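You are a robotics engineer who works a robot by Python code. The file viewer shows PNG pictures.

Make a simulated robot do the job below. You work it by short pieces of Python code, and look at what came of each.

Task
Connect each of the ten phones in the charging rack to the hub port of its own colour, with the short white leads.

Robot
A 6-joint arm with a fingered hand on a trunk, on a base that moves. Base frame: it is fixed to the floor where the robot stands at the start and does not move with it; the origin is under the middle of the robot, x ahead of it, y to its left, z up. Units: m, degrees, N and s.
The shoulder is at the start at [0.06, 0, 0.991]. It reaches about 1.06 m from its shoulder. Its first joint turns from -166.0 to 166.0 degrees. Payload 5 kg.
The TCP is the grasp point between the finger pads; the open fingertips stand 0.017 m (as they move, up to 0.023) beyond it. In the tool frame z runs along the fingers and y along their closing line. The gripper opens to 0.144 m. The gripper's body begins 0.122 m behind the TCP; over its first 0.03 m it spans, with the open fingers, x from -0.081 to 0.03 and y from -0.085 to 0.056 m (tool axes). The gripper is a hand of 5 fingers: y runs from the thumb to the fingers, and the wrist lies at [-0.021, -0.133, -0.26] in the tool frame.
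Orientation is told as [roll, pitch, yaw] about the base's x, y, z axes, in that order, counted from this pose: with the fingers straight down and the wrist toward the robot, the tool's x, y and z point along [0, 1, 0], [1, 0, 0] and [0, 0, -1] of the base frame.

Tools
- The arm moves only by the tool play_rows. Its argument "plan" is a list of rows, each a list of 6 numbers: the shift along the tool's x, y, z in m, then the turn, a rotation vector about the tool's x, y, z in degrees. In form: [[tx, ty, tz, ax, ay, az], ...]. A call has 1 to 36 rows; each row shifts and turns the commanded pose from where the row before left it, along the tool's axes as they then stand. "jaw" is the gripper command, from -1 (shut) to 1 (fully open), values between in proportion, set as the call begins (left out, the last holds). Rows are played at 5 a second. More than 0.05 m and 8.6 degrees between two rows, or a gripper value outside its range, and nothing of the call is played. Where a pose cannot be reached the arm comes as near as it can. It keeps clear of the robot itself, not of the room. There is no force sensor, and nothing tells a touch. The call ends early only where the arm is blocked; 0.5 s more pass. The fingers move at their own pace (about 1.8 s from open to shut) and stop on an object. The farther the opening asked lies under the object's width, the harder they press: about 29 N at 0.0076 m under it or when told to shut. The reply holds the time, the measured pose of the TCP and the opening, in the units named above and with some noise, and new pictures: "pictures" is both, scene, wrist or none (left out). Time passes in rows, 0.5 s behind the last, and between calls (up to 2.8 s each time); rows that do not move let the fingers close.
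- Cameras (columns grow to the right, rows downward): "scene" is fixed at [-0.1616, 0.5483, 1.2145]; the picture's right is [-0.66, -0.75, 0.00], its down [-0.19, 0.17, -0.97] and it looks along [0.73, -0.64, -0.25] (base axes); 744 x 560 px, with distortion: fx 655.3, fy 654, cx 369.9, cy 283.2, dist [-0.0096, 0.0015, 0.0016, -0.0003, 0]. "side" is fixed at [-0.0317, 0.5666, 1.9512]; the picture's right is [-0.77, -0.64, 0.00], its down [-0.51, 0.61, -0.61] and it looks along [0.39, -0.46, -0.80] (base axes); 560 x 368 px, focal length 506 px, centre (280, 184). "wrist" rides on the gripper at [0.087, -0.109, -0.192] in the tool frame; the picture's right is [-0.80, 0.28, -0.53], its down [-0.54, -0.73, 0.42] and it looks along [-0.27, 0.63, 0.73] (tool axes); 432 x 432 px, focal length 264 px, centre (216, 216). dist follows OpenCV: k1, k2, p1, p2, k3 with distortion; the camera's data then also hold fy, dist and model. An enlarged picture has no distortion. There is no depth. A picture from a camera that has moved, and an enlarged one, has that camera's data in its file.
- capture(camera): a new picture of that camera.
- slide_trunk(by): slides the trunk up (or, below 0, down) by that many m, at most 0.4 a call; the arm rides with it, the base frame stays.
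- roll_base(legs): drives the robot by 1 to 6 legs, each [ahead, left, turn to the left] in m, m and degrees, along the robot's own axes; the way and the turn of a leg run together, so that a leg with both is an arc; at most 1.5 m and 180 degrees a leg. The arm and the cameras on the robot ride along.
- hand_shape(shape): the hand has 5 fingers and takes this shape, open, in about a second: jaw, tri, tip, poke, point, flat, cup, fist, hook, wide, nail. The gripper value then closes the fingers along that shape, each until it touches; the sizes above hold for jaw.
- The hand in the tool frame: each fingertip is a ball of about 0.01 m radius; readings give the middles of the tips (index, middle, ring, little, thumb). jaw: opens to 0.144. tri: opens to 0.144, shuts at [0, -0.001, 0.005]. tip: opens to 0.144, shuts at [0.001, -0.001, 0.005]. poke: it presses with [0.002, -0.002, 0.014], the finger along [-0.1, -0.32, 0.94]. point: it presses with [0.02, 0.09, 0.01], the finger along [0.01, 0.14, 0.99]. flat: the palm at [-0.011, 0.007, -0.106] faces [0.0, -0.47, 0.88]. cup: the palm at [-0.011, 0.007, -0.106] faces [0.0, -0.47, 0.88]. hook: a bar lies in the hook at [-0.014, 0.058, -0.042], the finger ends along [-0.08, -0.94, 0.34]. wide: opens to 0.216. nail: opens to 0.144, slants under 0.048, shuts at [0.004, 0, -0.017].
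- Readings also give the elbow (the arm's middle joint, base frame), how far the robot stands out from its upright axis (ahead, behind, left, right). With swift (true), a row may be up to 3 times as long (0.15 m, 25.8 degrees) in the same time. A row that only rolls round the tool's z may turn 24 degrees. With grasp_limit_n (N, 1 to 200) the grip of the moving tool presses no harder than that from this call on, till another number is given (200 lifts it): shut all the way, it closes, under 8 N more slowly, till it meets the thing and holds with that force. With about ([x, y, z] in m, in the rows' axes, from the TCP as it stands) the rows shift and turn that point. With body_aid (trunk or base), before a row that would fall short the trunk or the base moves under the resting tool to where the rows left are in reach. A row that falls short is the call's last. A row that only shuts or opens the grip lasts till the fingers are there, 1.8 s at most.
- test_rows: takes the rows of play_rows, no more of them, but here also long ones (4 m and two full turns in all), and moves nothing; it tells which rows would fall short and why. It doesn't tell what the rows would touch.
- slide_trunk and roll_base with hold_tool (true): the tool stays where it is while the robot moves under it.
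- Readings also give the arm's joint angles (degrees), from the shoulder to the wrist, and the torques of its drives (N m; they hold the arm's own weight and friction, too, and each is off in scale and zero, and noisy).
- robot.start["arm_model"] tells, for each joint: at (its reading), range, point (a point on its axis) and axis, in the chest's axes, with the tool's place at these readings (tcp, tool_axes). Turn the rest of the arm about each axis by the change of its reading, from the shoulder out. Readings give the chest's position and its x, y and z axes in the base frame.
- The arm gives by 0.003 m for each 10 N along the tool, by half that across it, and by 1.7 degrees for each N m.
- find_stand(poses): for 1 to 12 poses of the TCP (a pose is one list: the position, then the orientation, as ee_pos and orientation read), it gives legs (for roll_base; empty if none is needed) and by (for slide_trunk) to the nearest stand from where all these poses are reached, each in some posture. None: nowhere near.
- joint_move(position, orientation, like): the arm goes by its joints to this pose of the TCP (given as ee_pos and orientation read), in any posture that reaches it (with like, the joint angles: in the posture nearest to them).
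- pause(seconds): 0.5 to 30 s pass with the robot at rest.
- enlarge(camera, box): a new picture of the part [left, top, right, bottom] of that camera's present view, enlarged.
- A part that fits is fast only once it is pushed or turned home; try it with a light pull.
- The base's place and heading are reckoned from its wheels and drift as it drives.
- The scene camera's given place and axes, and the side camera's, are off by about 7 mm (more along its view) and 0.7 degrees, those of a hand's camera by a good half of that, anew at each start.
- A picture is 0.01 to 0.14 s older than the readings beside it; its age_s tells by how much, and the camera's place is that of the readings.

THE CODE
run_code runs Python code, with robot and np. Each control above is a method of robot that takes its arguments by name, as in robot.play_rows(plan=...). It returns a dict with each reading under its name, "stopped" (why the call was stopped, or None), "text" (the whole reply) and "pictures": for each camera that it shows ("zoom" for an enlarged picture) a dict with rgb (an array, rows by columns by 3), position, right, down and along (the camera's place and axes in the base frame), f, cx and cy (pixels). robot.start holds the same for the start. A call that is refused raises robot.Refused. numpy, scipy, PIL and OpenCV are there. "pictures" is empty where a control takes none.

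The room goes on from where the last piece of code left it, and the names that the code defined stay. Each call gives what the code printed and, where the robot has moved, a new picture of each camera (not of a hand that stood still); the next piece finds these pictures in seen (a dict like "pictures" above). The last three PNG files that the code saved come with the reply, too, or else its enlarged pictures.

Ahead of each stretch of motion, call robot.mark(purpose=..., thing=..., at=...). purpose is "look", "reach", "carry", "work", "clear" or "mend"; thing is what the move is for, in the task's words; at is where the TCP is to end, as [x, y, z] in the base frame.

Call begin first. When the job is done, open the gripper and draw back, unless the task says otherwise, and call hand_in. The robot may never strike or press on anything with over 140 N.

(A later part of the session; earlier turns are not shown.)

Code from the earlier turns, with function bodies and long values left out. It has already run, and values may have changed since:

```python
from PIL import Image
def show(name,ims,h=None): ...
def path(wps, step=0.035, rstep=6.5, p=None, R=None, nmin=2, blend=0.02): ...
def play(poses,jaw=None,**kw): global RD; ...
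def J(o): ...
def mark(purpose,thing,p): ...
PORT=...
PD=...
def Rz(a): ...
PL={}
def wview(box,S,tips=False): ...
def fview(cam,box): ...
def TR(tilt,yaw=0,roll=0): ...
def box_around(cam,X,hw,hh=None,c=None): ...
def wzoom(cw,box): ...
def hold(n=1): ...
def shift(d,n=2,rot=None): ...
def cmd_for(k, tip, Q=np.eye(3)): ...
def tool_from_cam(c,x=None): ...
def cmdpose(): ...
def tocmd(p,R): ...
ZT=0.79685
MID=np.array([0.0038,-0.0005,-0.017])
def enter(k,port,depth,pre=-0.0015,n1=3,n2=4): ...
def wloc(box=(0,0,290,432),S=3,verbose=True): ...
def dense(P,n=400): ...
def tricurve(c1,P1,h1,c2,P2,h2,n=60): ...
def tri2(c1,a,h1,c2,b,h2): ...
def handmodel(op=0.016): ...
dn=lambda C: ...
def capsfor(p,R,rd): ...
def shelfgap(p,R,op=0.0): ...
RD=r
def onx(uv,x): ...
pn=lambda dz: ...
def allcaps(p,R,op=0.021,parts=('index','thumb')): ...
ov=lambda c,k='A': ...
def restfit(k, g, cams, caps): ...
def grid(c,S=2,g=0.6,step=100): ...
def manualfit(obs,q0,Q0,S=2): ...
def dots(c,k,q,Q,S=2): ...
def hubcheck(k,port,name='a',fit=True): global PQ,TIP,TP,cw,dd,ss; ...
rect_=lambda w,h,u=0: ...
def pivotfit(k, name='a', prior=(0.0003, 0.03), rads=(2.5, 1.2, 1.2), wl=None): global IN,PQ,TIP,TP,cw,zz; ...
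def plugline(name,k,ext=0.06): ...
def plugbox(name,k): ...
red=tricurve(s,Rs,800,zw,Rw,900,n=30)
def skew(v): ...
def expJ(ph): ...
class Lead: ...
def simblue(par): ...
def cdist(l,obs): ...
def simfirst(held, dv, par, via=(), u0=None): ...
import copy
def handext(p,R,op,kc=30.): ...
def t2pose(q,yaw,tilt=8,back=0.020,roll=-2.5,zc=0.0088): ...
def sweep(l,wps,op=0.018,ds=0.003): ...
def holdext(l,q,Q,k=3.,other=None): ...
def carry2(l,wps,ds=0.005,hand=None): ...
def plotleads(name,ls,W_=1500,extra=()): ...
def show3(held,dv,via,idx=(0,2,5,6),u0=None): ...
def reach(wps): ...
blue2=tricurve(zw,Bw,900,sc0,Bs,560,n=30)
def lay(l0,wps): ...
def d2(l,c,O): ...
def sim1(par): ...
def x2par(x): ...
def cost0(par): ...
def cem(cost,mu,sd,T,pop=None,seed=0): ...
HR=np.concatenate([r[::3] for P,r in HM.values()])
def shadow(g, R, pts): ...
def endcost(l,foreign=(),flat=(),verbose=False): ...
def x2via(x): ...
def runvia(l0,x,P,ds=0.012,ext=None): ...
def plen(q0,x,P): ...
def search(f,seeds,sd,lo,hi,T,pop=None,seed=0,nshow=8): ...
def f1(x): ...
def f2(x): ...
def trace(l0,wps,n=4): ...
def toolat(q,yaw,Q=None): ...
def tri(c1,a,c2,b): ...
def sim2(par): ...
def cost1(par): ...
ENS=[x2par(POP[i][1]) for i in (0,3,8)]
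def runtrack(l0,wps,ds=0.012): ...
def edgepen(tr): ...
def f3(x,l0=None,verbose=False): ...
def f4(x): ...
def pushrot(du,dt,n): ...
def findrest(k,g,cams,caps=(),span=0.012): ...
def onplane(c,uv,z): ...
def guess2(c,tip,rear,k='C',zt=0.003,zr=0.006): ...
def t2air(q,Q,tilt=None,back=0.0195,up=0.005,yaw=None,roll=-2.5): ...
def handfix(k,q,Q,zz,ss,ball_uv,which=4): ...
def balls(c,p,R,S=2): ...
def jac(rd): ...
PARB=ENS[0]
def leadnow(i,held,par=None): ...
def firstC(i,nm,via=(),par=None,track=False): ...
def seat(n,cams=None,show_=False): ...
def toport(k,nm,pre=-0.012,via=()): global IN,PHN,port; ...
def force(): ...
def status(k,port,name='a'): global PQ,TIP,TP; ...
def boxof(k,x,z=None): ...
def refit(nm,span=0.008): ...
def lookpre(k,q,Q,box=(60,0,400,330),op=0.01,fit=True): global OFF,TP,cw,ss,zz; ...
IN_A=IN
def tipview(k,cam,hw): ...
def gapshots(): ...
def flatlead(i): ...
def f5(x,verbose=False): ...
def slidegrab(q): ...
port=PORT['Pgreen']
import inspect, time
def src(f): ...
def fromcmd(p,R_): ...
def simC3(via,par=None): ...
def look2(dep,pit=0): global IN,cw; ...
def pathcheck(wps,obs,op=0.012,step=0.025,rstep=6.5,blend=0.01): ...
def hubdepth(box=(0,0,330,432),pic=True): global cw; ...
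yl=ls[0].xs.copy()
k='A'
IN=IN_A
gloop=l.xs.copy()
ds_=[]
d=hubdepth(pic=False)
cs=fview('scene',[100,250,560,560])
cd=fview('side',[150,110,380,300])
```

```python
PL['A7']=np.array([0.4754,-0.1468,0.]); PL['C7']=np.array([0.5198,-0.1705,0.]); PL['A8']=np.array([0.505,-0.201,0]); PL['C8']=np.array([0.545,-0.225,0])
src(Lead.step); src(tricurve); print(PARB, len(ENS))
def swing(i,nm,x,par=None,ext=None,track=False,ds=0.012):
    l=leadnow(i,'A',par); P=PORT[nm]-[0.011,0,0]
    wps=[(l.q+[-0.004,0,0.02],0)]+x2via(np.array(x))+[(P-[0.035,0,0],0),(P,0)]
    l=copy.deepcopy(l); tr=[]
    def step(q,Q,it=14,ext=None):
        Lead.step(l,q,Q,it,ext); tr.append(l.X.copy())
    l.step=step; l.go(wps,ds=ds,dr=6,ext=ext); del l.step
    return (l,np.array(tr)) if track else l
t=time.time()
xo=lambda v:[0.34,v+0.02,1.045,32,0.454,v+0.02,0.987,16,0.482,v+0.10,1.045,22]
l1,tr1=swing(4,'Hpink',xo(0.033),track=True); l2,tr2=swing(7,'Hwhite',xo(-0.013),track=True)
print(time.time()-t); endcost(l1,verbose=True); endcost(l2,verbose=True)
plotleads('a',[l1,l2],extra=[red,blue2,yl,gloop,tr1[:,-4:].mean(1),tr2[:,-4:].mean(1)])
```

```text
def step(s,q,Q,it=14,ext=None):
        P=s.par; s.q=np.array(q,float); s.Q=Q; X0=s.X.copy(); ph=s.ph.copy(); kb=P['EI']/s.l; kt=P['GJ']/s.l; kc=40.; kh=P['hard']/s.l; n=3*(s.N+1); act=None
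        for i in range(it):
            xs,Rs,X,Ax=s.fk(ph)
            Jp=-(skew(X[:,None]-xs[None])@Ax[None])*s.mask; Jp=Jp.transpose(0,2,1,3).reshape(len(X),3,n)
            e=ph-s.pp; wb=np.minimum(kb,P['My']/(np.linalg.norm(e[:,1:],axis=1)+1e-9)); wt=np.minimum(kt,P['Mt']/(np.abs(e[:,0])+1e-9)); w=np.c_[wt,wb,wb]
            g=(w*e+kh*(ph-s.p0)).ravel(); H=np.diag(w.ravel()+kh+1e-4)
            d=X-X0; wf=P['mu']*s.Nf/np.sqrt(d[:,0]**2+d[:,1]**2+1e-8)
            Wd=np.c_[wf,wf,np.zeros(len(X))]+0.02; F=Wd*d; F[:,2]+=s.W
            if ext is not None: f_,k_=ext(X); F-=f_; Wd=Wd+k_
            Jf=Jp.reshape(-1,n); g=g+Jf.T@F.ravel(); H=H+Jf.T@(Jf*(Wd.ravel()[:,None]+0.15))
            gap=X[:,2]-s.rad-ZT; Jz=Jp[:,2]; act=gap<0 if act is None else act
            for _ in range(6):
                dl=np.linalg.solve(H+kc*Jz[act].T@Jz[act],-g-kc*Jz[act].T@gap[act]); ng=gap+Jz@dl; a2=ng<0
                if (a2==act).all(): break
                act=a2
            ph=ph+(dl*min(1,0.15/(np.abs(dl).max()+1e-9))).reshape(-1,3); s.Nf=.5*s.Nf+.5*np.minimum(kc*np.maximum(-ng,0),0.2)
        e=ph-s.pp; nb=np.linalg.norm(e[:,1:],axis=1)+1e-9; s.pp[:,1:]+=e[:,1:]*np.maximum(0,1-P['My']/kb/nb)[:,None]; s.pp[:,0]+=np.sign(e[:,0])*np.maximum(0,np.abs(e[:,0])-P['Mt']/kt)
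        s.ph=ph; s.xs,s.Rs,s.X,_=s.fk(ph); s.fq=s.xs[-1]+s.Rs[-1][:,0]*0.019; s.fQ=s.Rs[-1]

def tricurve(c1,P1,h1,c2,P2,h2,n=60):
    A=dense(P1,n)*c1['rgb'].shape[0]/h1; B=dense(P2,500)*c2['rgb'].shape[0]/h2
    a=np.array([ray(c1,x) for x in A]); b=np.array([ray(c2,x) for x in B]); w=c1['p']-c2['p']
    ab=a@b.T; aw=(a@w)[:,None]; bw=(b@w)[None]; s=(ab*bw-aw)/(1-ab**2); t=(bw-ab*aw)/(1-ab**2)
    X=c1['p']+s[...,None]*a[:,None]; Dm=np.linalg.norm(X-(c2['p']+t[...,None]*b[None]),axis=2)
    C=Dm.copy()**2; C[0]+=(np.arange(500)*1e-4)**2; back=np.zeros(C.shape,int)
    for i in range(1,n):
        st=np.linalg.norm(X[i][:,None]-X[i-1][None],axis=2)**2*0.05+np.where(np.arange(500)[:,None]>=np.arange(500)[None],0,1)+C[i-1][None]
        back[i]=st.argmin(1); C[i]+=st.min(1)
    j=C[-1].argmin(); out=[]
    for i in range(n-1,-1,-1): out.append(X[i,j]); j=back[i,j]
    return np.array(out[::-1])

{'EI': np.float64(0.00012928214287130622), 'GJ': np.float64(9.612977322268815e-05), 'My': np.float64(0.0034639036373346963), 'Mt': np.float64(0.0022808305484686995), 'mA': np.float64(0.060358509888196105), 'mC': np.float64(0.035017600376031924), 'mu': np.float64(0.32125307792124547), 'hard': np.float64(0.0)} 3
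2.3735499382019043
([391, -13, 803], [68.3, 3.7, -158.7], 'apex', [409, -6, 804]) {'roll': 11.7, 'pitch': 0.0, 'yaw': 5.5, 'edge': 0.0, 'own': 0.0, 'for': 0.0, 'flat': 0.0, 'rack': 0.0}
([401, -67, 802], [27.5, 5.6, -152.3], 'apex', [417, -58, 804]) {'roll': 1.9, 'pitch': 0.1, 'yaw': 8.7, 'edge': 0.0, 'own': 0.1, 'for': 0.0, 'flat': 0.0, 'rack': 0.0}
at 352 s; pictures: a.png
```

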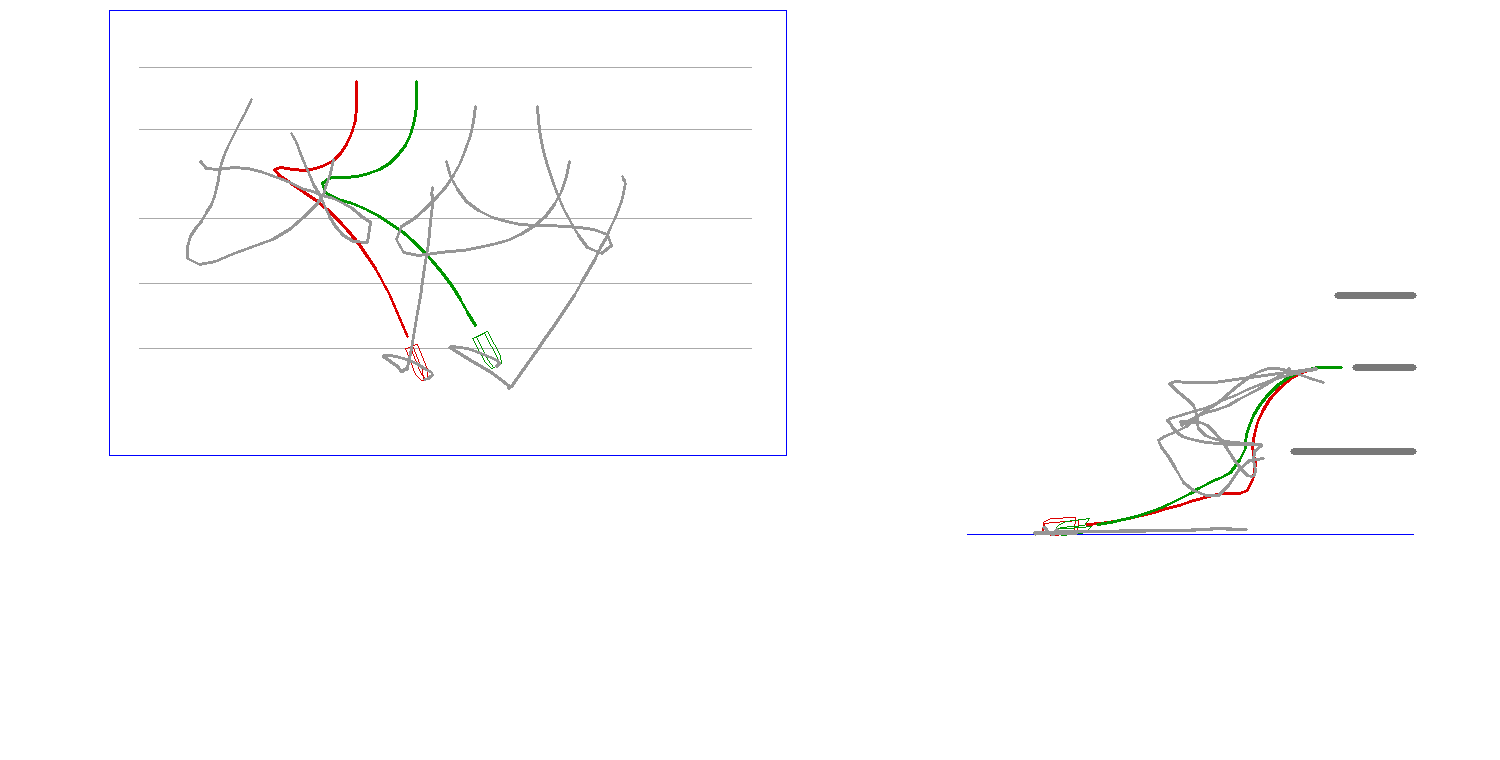

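```python
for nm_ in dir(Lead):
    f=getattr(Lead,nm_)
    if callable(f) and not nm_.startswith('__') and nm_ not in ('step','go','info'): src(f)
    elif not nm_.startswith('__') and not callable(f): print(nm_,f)
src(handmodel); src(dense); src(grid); print(ENS); print(MID, HR if np.isscalar(HR) else HR.shape)
import os; print(os.cpu_count())
```

```text
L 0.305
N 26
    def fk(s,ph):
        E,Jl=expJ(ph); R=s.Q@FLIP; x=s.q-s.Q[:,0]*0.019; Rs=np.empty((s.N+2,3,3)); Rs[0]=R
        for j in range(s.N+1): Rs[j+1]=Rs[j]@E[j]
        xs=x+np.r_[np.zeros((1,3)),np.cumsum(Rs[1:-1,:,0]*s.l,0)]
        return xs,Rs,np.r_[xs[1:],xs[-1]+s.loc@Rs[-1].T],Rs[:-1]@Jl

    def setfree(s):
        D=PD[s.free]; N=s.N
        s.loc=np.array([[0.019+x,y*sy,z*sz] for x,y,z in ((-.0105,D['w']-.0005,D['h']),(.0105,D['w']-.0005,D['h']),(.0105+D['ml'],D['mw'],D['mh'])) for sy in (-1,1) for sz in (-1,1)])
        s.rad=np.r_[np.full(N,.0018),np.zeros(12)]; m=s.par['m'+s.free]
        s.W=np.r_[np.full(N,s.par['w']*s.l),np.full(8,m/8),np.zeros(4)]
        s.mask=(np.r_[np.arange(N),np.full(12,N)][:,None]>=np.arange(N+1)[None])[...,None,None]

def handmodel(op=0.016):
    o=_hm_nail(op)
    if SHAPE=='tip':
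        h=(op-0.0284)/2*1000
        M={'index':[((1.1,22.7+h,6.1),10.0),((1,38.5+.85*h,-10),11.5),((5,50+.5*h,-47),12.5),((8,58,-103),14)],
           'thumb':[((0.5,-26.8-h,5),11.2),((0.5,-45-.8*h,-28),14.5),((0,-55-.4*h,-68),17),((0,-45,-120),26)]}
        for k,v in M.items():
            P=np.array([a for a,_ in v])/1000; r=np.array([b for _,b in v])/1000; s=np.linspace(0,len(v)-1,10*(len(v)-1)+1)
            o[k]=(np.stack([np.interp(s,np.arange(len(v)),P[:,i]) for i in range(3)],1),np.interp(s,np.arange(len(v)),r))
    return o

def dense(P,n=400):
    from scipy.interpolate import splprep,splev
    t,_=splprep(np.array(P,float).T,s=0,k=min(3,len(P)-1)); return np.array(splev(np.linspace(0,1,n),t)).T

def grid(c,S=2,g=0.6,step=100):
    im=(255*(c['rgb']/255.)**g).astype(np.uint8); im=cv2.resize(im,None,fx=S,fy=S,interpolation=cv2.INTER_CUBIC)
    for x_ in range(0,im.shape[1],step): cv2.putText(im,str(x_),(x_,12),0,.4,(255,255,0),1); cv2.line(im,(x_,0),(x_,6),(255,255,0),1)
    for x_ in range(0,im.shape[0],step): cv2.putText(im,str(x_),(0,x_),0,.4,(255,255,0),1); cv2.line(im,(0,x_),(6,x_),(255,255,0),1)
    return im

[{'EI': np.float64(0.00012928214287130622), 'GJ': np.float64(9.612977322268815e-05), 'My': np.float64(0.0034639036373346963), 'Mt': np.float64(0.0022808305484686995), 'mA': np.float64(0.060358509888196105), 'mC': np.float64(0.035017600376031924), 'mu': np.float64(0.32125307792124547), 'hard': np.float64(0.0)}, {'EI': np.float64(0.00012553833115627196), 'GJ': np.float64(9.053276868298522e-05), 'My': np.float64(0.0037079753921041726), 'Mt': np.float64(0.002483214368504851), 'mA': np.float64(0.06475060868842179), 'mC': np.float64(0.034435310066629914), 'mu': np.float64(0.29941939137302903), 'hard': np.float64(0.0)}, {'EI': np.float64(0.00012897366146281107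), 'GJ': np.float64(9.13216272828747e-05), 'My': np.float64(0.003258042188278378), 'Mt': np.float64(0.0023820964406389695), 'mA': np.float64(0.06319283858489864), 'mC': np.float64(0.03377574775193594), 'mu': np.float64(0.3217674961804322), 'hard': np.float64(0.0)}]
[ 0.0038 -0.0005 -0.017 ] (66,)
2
at 352 s; pictures: none, as the robot has not moved
```

```python
OFF=np.array([-0.001,-0.001,-0.003])
q=np.r_[PL['A4'][:2],ZT+PD['A']['h']]; yaw=np.degrees(PL['A4'][2])
p0,R0=cmdpose(); g,R=t2pose(q,yaw,8,back=0.021,zc=0.0108); g1=g-OFF+[-0.001,0,0.015]
wps=[(p0+[-0.008,0,0.02],R0),(np.array([0.50,-0.035,0.945]),TR(7,0,-2.5)),(np.array([0.43,-0.005,0.905]),R),(np.array([0.428,0.002,0.845]),R),(g1,R)]
pp=pathcheck(wps,dict(grn=dense(gloop,150),red=dense(red,100),blue=dense(blue2,100),yel=dense(yl+[0,0,0.004],100)),step=0.03,blend=0.012,op=0.01)
```

```text
[567 -63 929] 2 grn thu 13 | red thu 82 | blue thu 104 | yel ind 20 rack 17.4 cam [ 645   63 1119]
[548 -57 936] 2 grn thu 25 | red thu 80 | blue thu 106 | yel ind 32 rack 37.4 cam [ 623   67 1129]
[520 -47 938] 1 grn thu 36 | red thu 70 | blue thu 106 | yel ind 47 rack 68.1 cam [ 589   74 1134]
[489 -35 935] 0 grn thu 44 | red thu 61 | blue thu 109 | yel ind 62 rack 101.0 cam [ 553   83 1135]
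[459 -23 918] -1 grn thu 38 | red thu 48 | blue thu 107 | yel ind 66 rack 118.4 cam [ 523   95 1119]
[431 -10 901] -2 grn thu 40 | red thu 49 | blue thu 104 | yel ind 79 rack 135.4 cam [ 495  106 1101]
[425  -5 870] -2 grn ind 34 | red thu 42 | blue thu 84 | yel ind 73 rack 132.9 cam [ 490  111 1071]
[425  -2 840] -2 grn ind 36 | red thu 44 | blue thu 67 | yel ind 67 rack 130.5 cam [ 490  115 1041]
[434  -1 818] -2 grn ind 31 | red thu 39 | blue thu 54 | yel ind 57 rack 122.4 cam [ 499  115 1019]
[441  -1 803] -2 grn ind 26 | red thu 32 | blue thu 47 | yel ind 51 rack 117.6 cam [ 506  115 1004]
at 352 s; pictures: none, as the robot has not moved
```

```python
wps=[(p0+[-0.008,0,0.02],R0),(np.array([0.50,-0.035,0.94]),TR(7,0,-2.5)),(np.array([0.442,-0.005,0.90]),R),(np.array([0.438,0.002,0.845]),R),(g1,R)]
mark('clear','lead in the green hub port',tocmd(*wps[0])[0])
play(hold(2),jaw=J(0.010))
mark('reach','hub plug of the next lead',tocmd(g-OFF,R)[0])
play(path([tocmd(*w) for w in wps],step=0.03,blend=0.015))
k='A'; q,Q=lookpre(k,q,Rz(np.radians(yaw)),box=(0,0,400,330),op=0.010)
```

```text
t 353.0 stop None cmd [579.2 -60.2 920.7] open 0.0106 tips [  4.3  16.2 -15.1   2.7 -17.  -18.3] tq [0.96, -31.3, 0.52, -17.81, -2.69, -1.07, 0.04] chz 0.8708
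t 355.6 stop None cmd [445.1   2.3 808.3] open 0.0107 tips [  4.3  16.2 -15.1   2.7 -17.  -18.3] tq [1.28, -21.78, -0.2, -16.77, -2.41, -0.16, 0.0] chz 0.8708
loc inliers 57 d [ 1.4 -2.6 -1.8]
tool-cmd [ 0.26 -2.18 -5.45]
rest [469.2   1.5 801.4] [-1.9 -1.5 -0.9] 18.9
at 356 s; pictures: scene, wrist, side, a.png
```

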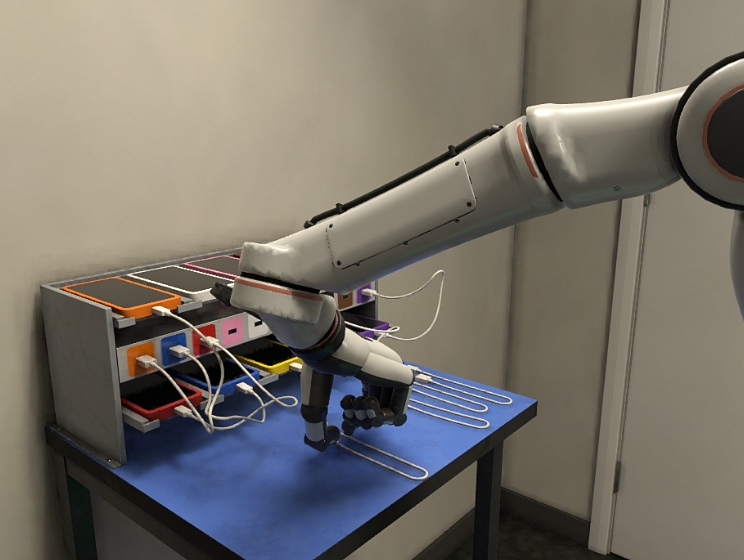

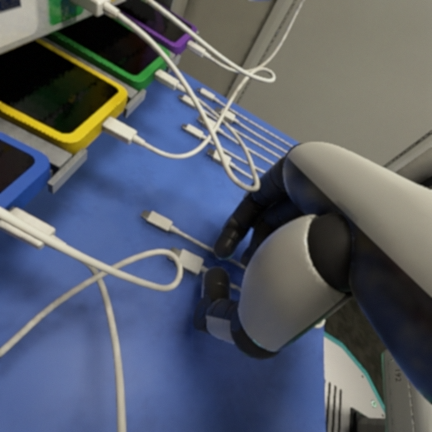

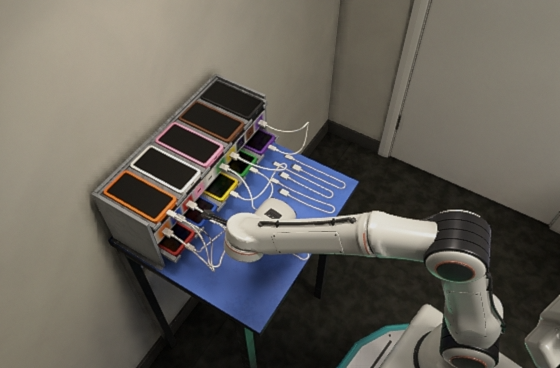

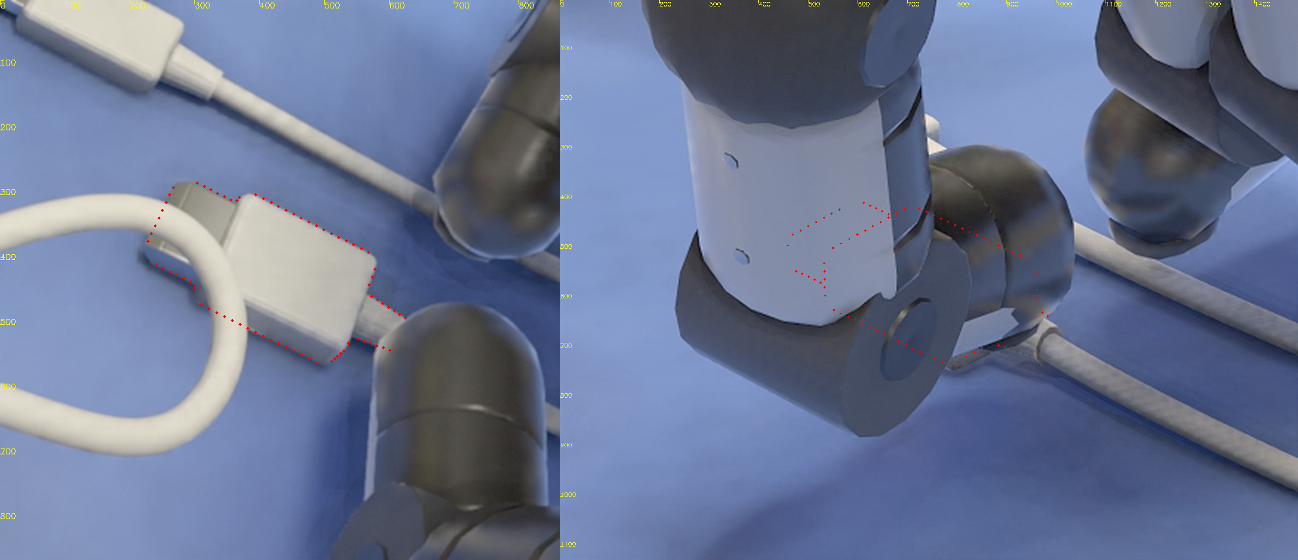

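```python
OFF=np.array([-0.0009,-0.0007,-0.003]); q=np.r_[PL['A4'][:2],ZT+PD['A']['h']]
g,R=t2pose(q,-2,8,back=0.0212,zc=0.0108)
play(path([tocmd(g-OFF,R)],step=0.006))
play(hold(2),jaw=-1,grasp_limit_n=10)
IN=IN_A
cw=wloc((0,0,400,330)); p,R_=tool_from_cam(cw); TP=(p,R_)
show('a',[wzoom(cw,box_around('wrist',q,45)),fview('scene',box_around('scene',q,34))],560)
W1=wview((0,0,330,432),3); W1.update(p=cw['p'],R=cw['R'])
cd=fview('side',[160,110,330,280]); 
Image.fromarray(grid(W1,1,0.8)).save('b.png'); Image.fromarray(grid(cd,2,0.8)).save('c.png'); print(cd['rgb'].shape)
```

```text
t 356.6 stop None cmd [445.8   1.9 793.3] open 0.0111 tips [  4.5  15.9 -16.6   2.7 -17.  -18.3] tq [-0.23, -19.83, 0.27, -14.84, -1.57, -0.16, -0.01] chz 0.8707
t 358.3 stop None cmd [445.8   1.9 793.3] open 0.0002 tips [  5.7  12.7 -17.    1.6  -4.9 -18.4] tq [0.6, -20.79, 0.23, -15.05, -1.57, -0.22, -0.17] chz 0.8706
loc inliers 46 d [ 0.3 -1.  -0.6]
(368, 560, 3)
at 358 s; pictures: scene, wrist, side, a.png, b.png, c.png
```

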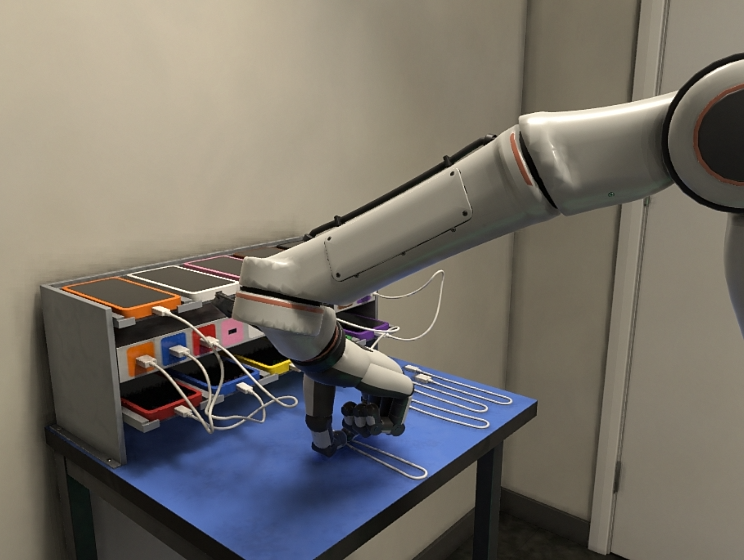

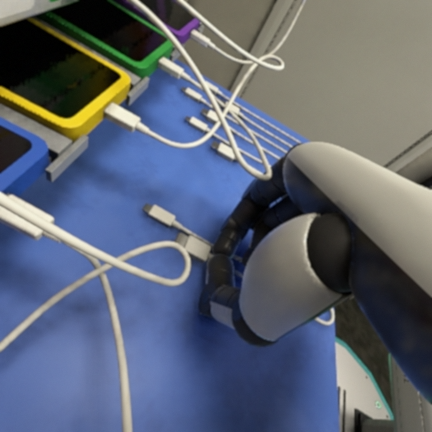

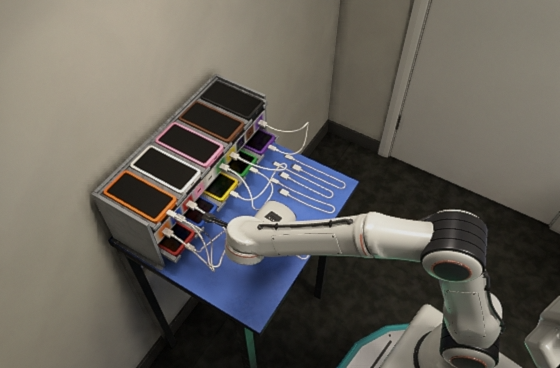

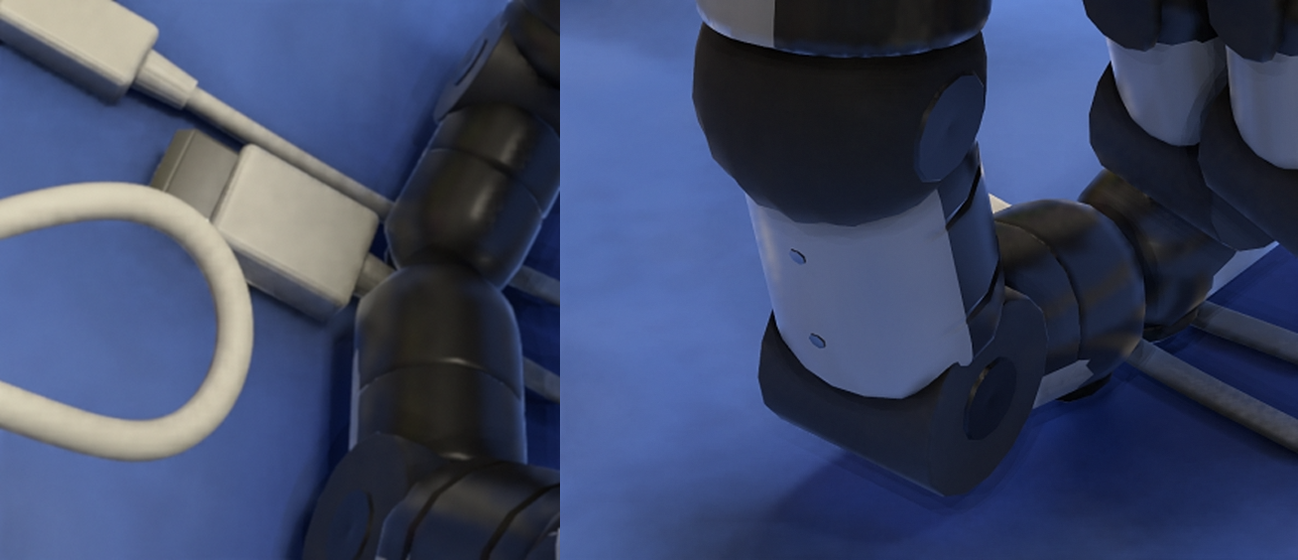

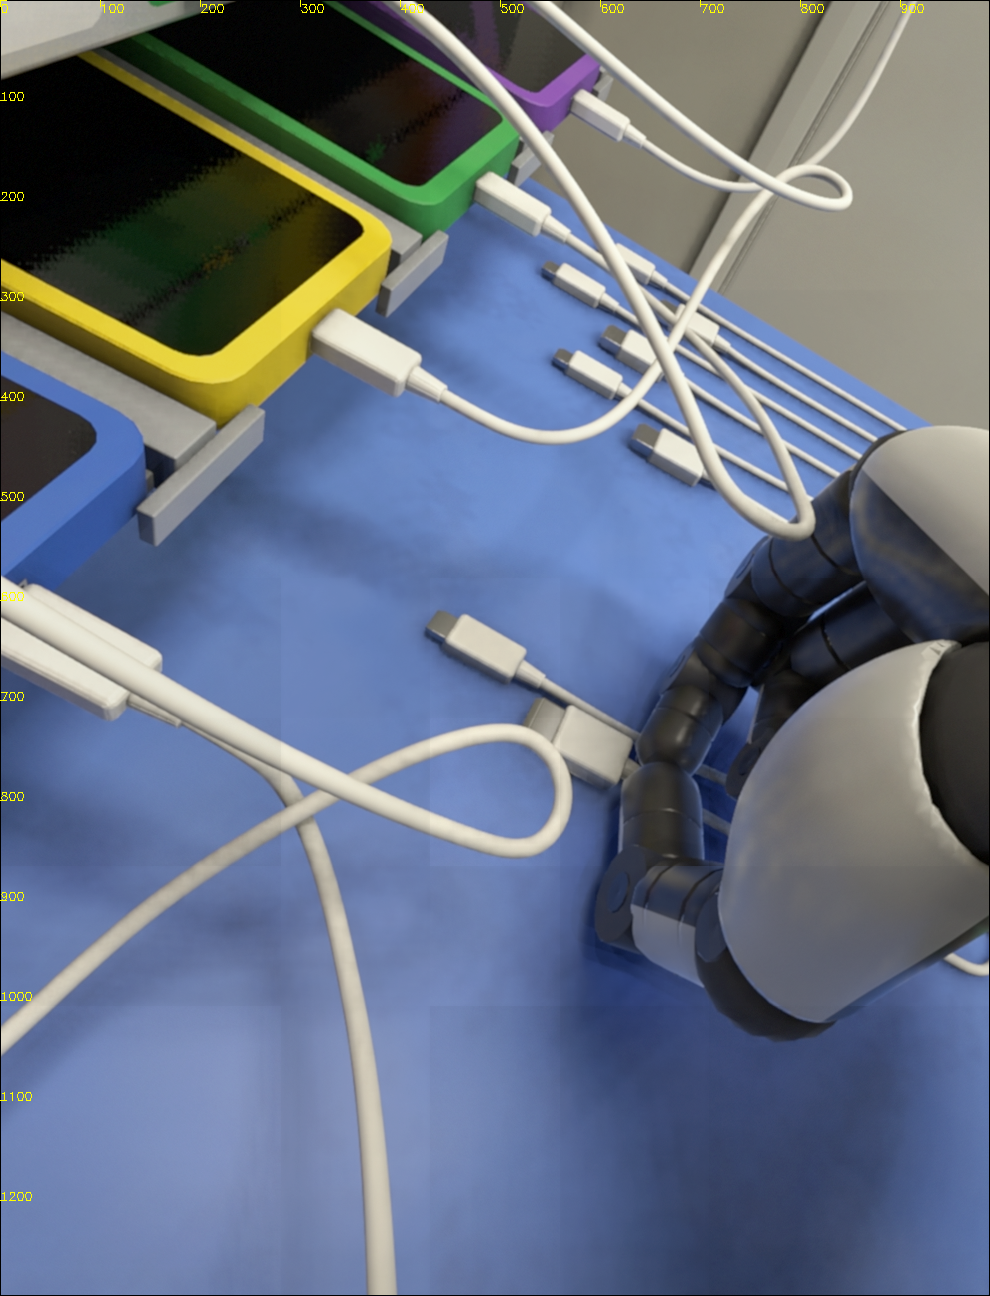

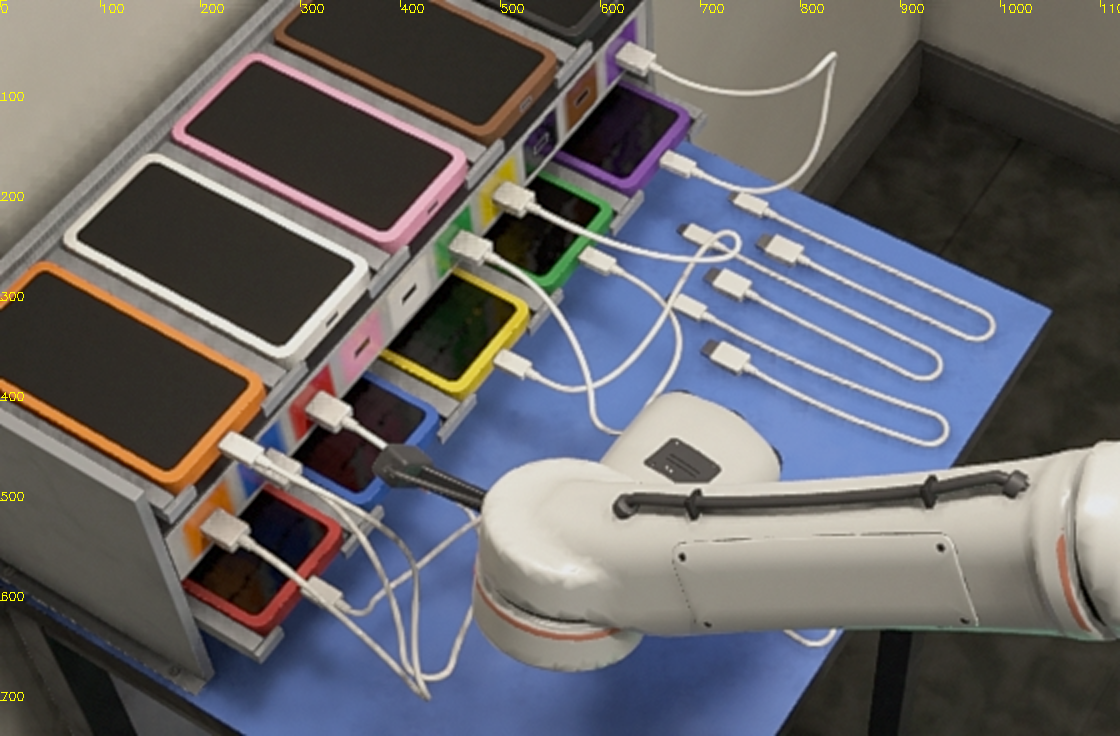

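```python
W1['p']=W1['p']+(cmdpose()[0]+OFF-TP[0])
gw=[(568,238),(610,265),(650,297),(695,335),(735,380),(770,430),(797,485),(808,520),(795,532),(770,528),(735,505),(705,455),(680,390),(645,315),(600,240),(540,155),(480,80),(425,15)]
gd=[(622,270),(645,280),(665,297),(678,325),(677,355),(662,388),(640,420),(615,432),(598,422),(592,400),(582,360),(562,320),(535,285),(497,260)]
yw=[(443,397),(490,425),(545,437),(595,428),(635,395),(670,345),(700,290),(730,235),(760,197),(795,175),(825,172),(845,185),(838,203),(810,203),(770,185),(720,152),(660,105),(600,55),(545,5)]
yd=[(535,375),(565,387),(595,385),(630,360),(660,320),(680,285),(700,252),(718,235),(735,235),(738,250),(720,259),(680,259),(630,250),(580,232),(540,210)]
G=tricurve(W1,gw,1296,cd,gd,736); Y=tricurve(W1,yw,1296,cd,yd,736)
print(np.round(G[::4]*1e3).astype(int).tolist()); print(np.round(Y[::4]*1e3).astype(int).tolist())
print(np.linalg.norm(np.diff(G,axis=0),axis=1).sum(),np.linalg.norm(np.diff(Y,axis=0),axis=1).sum())
plotleads('a',[],extra=[red,blue2,G,Y])
for nm in ('A7','C7','A8','C8','A9','C9'): refit(nm)
```

```text
[[543, -133, 863], [522, -134, 862], [500, -122, 865], [481, -98, 871], [468, -63, 883], [461, -28, 894], [469, -8, 897], [483, -11, 900], [493, -22, 902], [504, -32, 906], [516, -41, 909], [528, -49, 912], [541, -55, 914], [554, -60, 917], [565, -62, 921]]
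[[544, -37, 862], [530, -40, 859], [516, -50, 859], [505, -68, 861], [501, -90, 867], [500, -111, 874], [500, -132, 884], [497, -148, 896], [487, -162, 907], [475, -147, 910], [494, -132, 909], [511, -122, 912], [526, -115, 915], [541, -110, 919], [554, -107, 921]]
0.3049301821143542 0.28989638818607877
flat [ 474.8 -148.9] -1.2 21.0
flat [ 519.1 -170.5] -2.0 7.6
flat [ 504.8 -201. ] -1.3 21.6
flat [ 544.7 -225.2] -1.6 12.0
flat [ 490.3 -244.5] 0.7 84.4
flat [ 530.4 -268.1] 0.6 73.5
at 358 s; pictures: a.png
```

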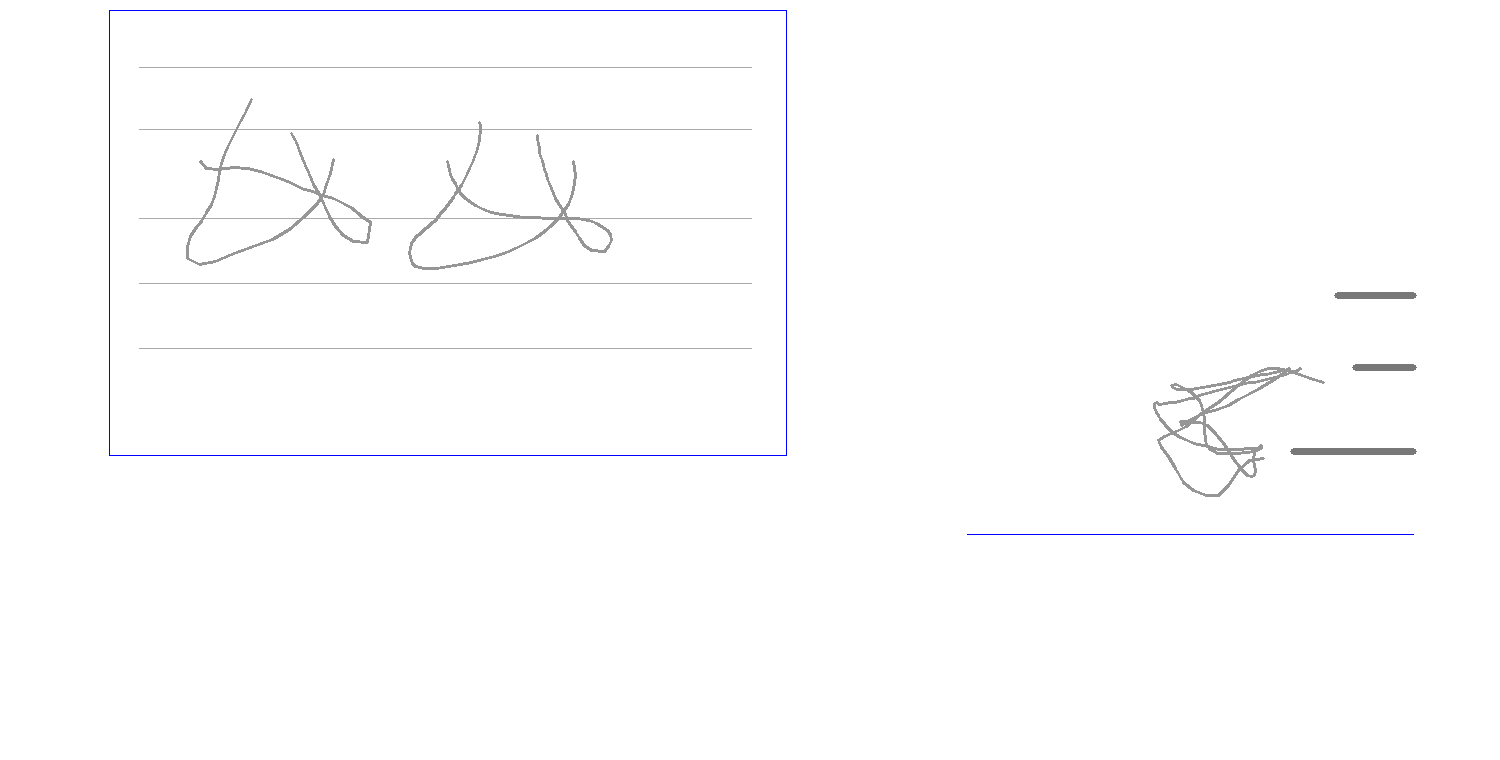

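```python
def resamp(P,n):
    D=dense(P,300); s=np.r_[0,np.cumsum(np.linalg.norm(np.diff(D,axis=0),axis=1))]; t=np.linspace(0,s[-1],n); return np.stack([np.interp(t,s,D[:,i]) for i in range(3)],1)
def modes(P,nm=7,kend=1e4,krot=1e2):
    M=len(P); l=np.linalg.norm(P[1]-P[0]); Jm=(-skew(P[:,None]-P[None])*(np.arange(M)[:,None]>np.arange(M)[None])[...,None,None]).transpose(0,2,1,3).reshape(M*3,M*3)
    Jr=np.tile(np.eye(3),M); K=np.eye(3*M)*1.2e-4/l+kend*Jm[-3:].T@Jm[-3:]+krot*Jr.T@Jr
    C=Jm@np.linalg.solve(K,Jm.T); w,V=np.linalg.eigh(C); return (V[:,-nm:]*np.sqrt(w[-nm:])).reshape(M,3,nm)
def mkobs(Ps,free=(),soft=1.0):
    Xs=[resamp(P,26) for P in Ps]; Ms=[modes(X,kend=5.,krot=0.) if i in free else modes(X) for i,X in enumerate(Xs)]
    X=np.concatenate(Xs); Phi=np.zeros((len(X),3,7*len(Xs)))
    for i,m in enumerate(Ms): Phi[26*i:26*i+26,:,7*i:7*i+7]=m*soft
    seg=np.array([26*i+j for i in range(len(Xs)) for j in range(25)]); return dict(X=X,Phi=Phi,seg=seg)
def segseg(p,d1,q,d2):
    r=p-q; a=(d1*d1).sum(1); e=(d2*d2).sum(1); f=(d2*r).sum(1); c=(d1*r).sum(1); b=(d1*d2).sum(1)
    s=np.clip((b*f-c*e)/(a*e-b*b+1e-14),0,1); t=np.clip((b*s+f)/e,0,1); s=np.clip((b*t-c)/a,0,1); t=np.clip((b*s+f)/e,0,1); return s,t
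class LeadC(Lead):
    def setobs(s,ob,muc=0.3): s.ob=ob; s.a=np.zeros(ob['Phi'].shape[2]); s.muc=muc; s.Nc={}; s.tr=[]; s.amax=0; return s
    def step(s,q,Q,it=7,ext=None):
        P=s.par; s.q=np.array(q,float); s.Q=Q; X0=s.X.copy(); ph=s.ph.copy(); kb=P['EI']/s.l; kt=P['GJ']/s.l; kc=40.; N=s.N; n=3*(N+1); a=s.a.copy(); a0=a.copy(); m=len(a)
        Xo,Phi,sg=s.ob['X'],s.ob['Phi'],s.ob['seg']; ctr=lambda X:np.concatenate([X[:N],X[-4:].mean(0)[None]]); Rr=np.r_[np.full(N-1,0.0048),0.008]; A0=ctr(X0)
        for i in range(it+25):
            xs,Rs,X,Ax=s.fk(ph)
            Jp=(-(skew(X[:,None]-xs[None])@Ax[None])*s.mask).transpose(0,2,1,3).reshape(len(X),3,n)
            e=ph-s.pp; wb=np.minimum(kb,P['My']/(np.linalg.norm(e[:,1:],axis=1)+1e-9)); wt=np.minimum(kt,P['Mt']/(np.abs(e[:,0])+1e-9)); w=np.c_[wt,wb,wb]
            d=X-X0; wf=P['mu']*s.Nf/np.sqrt(d[:,0]**2+d[:,1]**2+1e-8)
            if i==0: wf=P['mu']*s.Nf/0.002
            Wd=np.c_[wf,wf,np.zeros(len(X))]+0.02; F=Wd*d; F[:,2]+=s.W
            if ext is not None: f_,k_=ext(X); F-=f_; Wd=Wd+k_
            Jf=Jp.reshape(-1,n); g=np.r_[(w*e).ravel()+Jf.T@F.ravel(),a]; H=np.diag(np.r_[w.ravel()+1e-4,np.ones(m)]); H[:n,:n]+=Jf.T@(Jf*(Wd.ravel()[:,None]+(0.15 if i else 0.)))
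            gap=X[:,2]-s.rad-ZT; Jz=np.c_[Jp[:,2],np.zeros((len(X),m))]
            O=Xo+Phi@a; A=ctr(X); Ad=A0 if i==0 else A; JA=ctr(Jp)
            mid=(Ad[1:]+Ad[:-1])/2; mo=(O[sg]+O[sg+1])/2; D2=(mid**2).sum(1)[:,None]+(mo**2).sum(1)[None]-2*mid@mo.T; D2[-1]*=0.35
            ii,jj=np.nonzero(D2<0.02**2); keys=[]
            if len(ii):
                jj=sg[jj]; ss_,tt=segseg(Ad[ii],Ad[ii+1]-Ad[ii],O[jj],O[jj+1]-O[jj]); ss_=ss_[:,None]; tt=tt[:,None]
                Po=O[jj]*(1-tt)+O[jj+1]*tt; dv=Ad[ii]*(1-ss_)+Ad[ii+1]*ss_-Po; ds_=np.linalg.norm(dv,axis=1)+1e-9; ok=ds_<Rr[ii]+0.008
                ii,jj,ss_,tt,Po,nn=ii[ok],jj[ok],ss_[ok],tt[ok],Po[ok],(dv/ds_[:,None])[ok]
                Pa=A[ii]*(1-ss_)+A[ii+1]*ss_; Jrel=np.concatenate([JA[ii]*(1-ss_[...,None])+JA[ii+1]*ss_[...,None],-(Phi[jj]*(1-tt[...,None])+Phi[jj+1]*tt[...,None])],2)
                gap=np.r_[gap,(nn*(Pa-Po)).sum(1)-Rr[ii]]; Jz=np.concatenate([Jz,np.einsum('ck,ckn->cn',nn,Jrel)]); keys=list(zip(ii.tolist(),jj.tolist()))
                Nn=np.array([s.Nc.get(k_,0.) for k_ in keys]); h=Nn>1e-4
                if h.any():
                    rel=(Pa-(A0[ii]*(1-ss_)+A0[ii+1]*ss_)+Jrel[:,:,n:]@(a-a0))[h]; wc=s.muc*Nn[h]/np.sqrt((rel**2).sum(1)+(1e-7 if i else 4e-6)); Jh=Jrel[h].reshape(-1,n+m); wc=np.repeat(wc,3)
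                    g=g+Jh.T@(wc*rel.ravel()); H=H+Jh.T@(Jh*wc[:,None])
            act=gap<2e-4
            for _ in range(8):
                dl=np.linalg.solve(H+kc*Jz[act].T@Jz[act],-g-kc*Jz[act].T@gap[act]); ng=gap+Jz@dl; a2=ng<0
                if (a2==act).all(): break
                act=a2
            mv=np.abs(Jf@dl[:n]).max(); f=1. if i==0 else min(1,0.15/(np.abs(dl[:n]).max()+1e-9),(0.005 if keys else 0.015)/(mv+1e-9))
            ph=ph+f*dl[:n].reshape(-1,3); a=a+f*dl[n:]; fn=np.minimum(kc*np.maximum(-ng,0),0.2); s.Nf=.5*s.Nf+.5*fn[:len(X)]; s.Nc=dict(zip(keys,fn[len(X):]))
            if i>=3 and mv<2.5e-4 or i>=it and mv<1.2e-3: break
        e=ph-s.pp; nb=np.linalg.norm(e[:,1:],axis=1)+1e-9; s.pp[:,1:]+=e[:,1:]*np.maximum(0,1-P['My']/kb/nb)[:,None]; s.pp[:,0]+=np.sign(e[:,0])*np.maximum(0,np.abs(e[:,0])-P['Mt']/kt)
        s.ph=ph; s.a=a; s.xs,s.Rs,s.X,_=s.fk(ph); s.fq=s.xs[-1]+s.Rs[-1][:,0]*0.019; s.fQ=s.Rs[-1]; s.tr.append(s.X); s.amax=max(s.amax,np.abs(Phi@a).max())
    def loops(s): return list((s.ob['X']+s.ob['Phi']@s.a).reshape(-1,26,3))
def asC(l,ob,muc=0.3):
    c=copy.deepcopy(l); c.__class__=LeadC; return c.setobs(ob,muc)
L0={}
def swingC(i,nm,x,ob,par=0,muc=0.3,ds=0.008):
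    if (i,par) not in L0:
        l=leadnow(i,'A',ENS[par]); L0[i,par]=l.go([(l.q+[-0.004,0,0.02],0)])
    P=PORT[nm]-[0.011,0,0]; return asC(L0[i,par],ob,muc).go(x2via(np.array(x))+[(P-[0.035,0,0],0),(P,0)],ds=ds,dr=4)
PL['A7']=np.array([0.4754,-0.1468,0.]); PL['C7']=np.array([0.5198,-0.1705,0.]); PL['A8']=np.array([0.505,-0.201,0]); PL['C8']=np.array([0.545,-0.225,0])
Gc=np.r_[G,[[0.586,-0.059,0.925]]]; Yc=np.r_[Y,[[0.586,-0.105,0.925]]]; Rc=np.r_[red,[[0.586,0.080,0.925]]]
OB=mkobs([Rc,blue2,Gc,Yc])
t=time.time(); l1=swingC(4,'Hpink',xo(0.033),OB); print(time.time()-t,len(l1.tr),l1.amax); endcost(l1,verbose=True)
l2=swingC(7,'Hwhite',xo(-0.013),OB); endcost(l2,verbose=True)
plotleads('a',[l1,l2],extra=l1.loops())
```

```text
1.2907319068908691 88 0.012951634715722199
([394, -21, 802], [3.9, 10.7, -151.7], 'apex', [410, -13, 805]) {'roll': 0.0, 'pitch': 1.8, 'yaw': 9.1, 'edge': 0.0, 'own': 1.0, 'for': 0.0, 'flat': 0.0, 'rack': 0.0}
([405, -71, 802], [2.6, 12.3, -146.0], 'apex', [420, -60, 806]) {'roll': 0.0, 'pitch': 2.8, 'yaw': 12.7, 'edge': 0.0, 'own': 1.2, 'for': 0.0, 'flat': 0.0, 'rack': 0.0}
at 358 s; pictures: a.png
```

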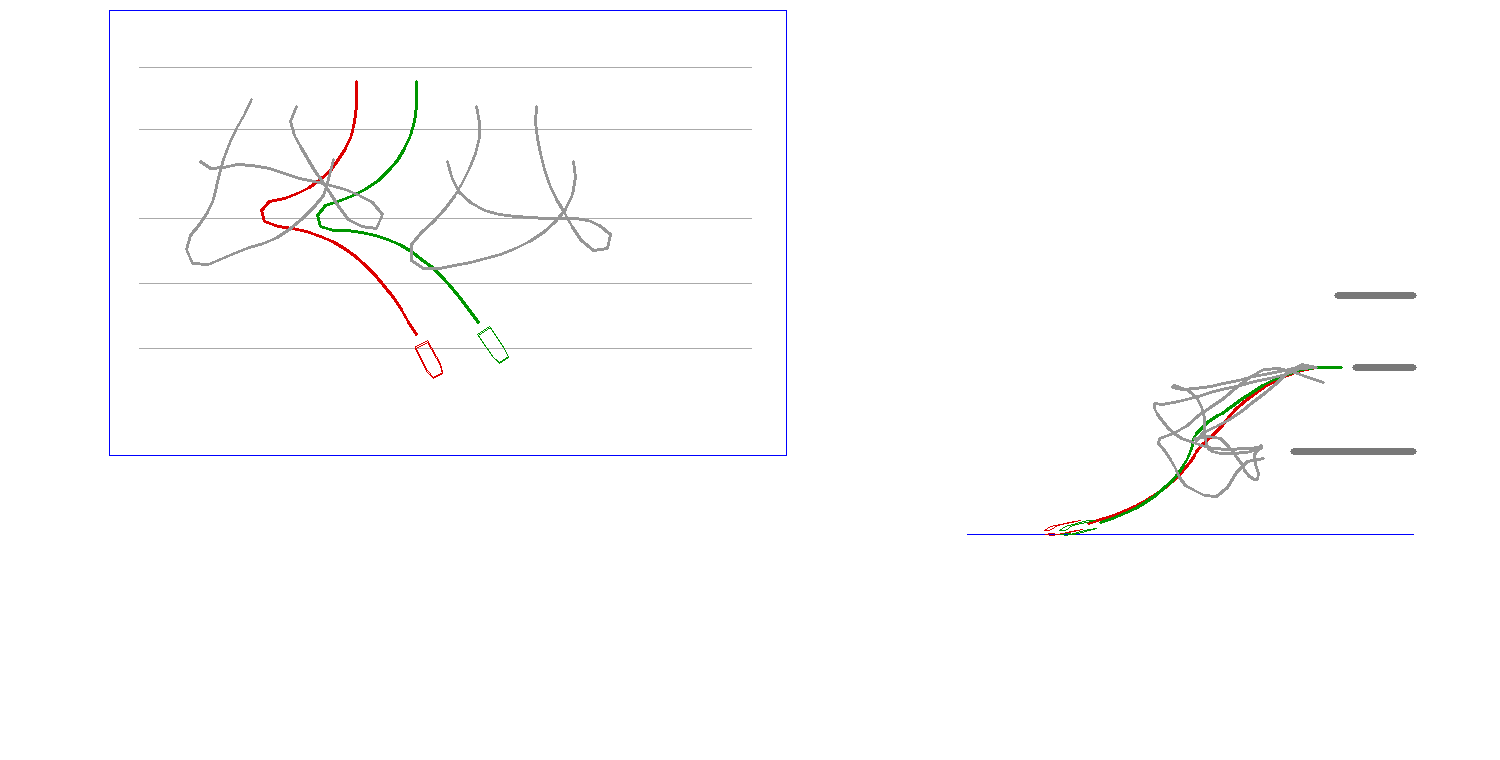

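```python
os_=[(183,237),(215,255),(255,285),(290,322),(312,365),(318,395),(310,435),(295,470),(287,497),(290,525),(289,540),(280,532),(262,505),(235,472),(205,435),(175,400),(145,372)]
od=[(270,462),(310,485),(360,512),(395,540),(412,580),(416,630),(418,670),(425,692),(428,697),(410,682),(375,648),(330,610),(285,572),(250,545)]
Oc=tricurve(cs,os_,900,cd,od,736); print(np.round(Oc[::4]*1e3).astype(int).tolist(),np.linalg.norm(np.diff(Oc,axis=0),axis=1).sum())
OB=mkobs([Rc,blue2,Gc,Yc,Oc])
far=mkobs([Rc+[1,0,0]])
for par in range(3):
    l=swingC(4,'Hpink',xo(0.033),far,par); l_=swing(4,'Hpink',xo(0.033),ENS[par]); print(l.info(),l_.info())
ls=[]
for par in range(3):
    l=swingC(4,'Hpink',xo(0.033),OB,par); print(l.info(),l.amax); ls.append(l)
plotleads('a',ls,extra=l.loops())
```

```text
[[578, 150, 984], [555, 148, 979], [537, 144, 971], [523, 140, 960], [510, 138, 947], [506, 135, 930], [503, 138, 912], [489, 157, 905], [477, 174, 897], [471, 178, 881], [486, 178, 886], [504, 176, 894], [523, 175, 902], [541, 175, 912], [563, 174, 920]] 0.30537136568821965
([391, -15, 803], [71.4, 3.7, -158.4], 'apex', [409, -8, 804]) ([391, -13, 803], [68.3, 3.7, -158.7], 'apex', [409, -6, 804])
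([393, -20, 803], [43.0, 4.3, -155.0], 'apex', [411, -12, 804]) ([393, -17, 803], [40.6, 4.4, -155.9], 'apex', [410, -9, 804])
([393, -23, 802], [87.0, 2.1, -157.9], 'apex', [411, -16, 803]) ([393, -20, 802], [86.8, 2.2, -157.9], 'apex', [410, -13, 803])
([394, -21, 802], [3.9, 10.7, -151.7], 'apex', [410, -13, 805]) 0.012951634715722115
([395, -24, 802], [3.7, 10.7, -150.4], 'apex', [411, -15, 805]) 0.011744637558077559
([396, -31, 801], [4.1, 9.8, -148.9], 'apex', [412, -21, 805]) 0.015644581247660612
at 358 s; pictures: a.png
```

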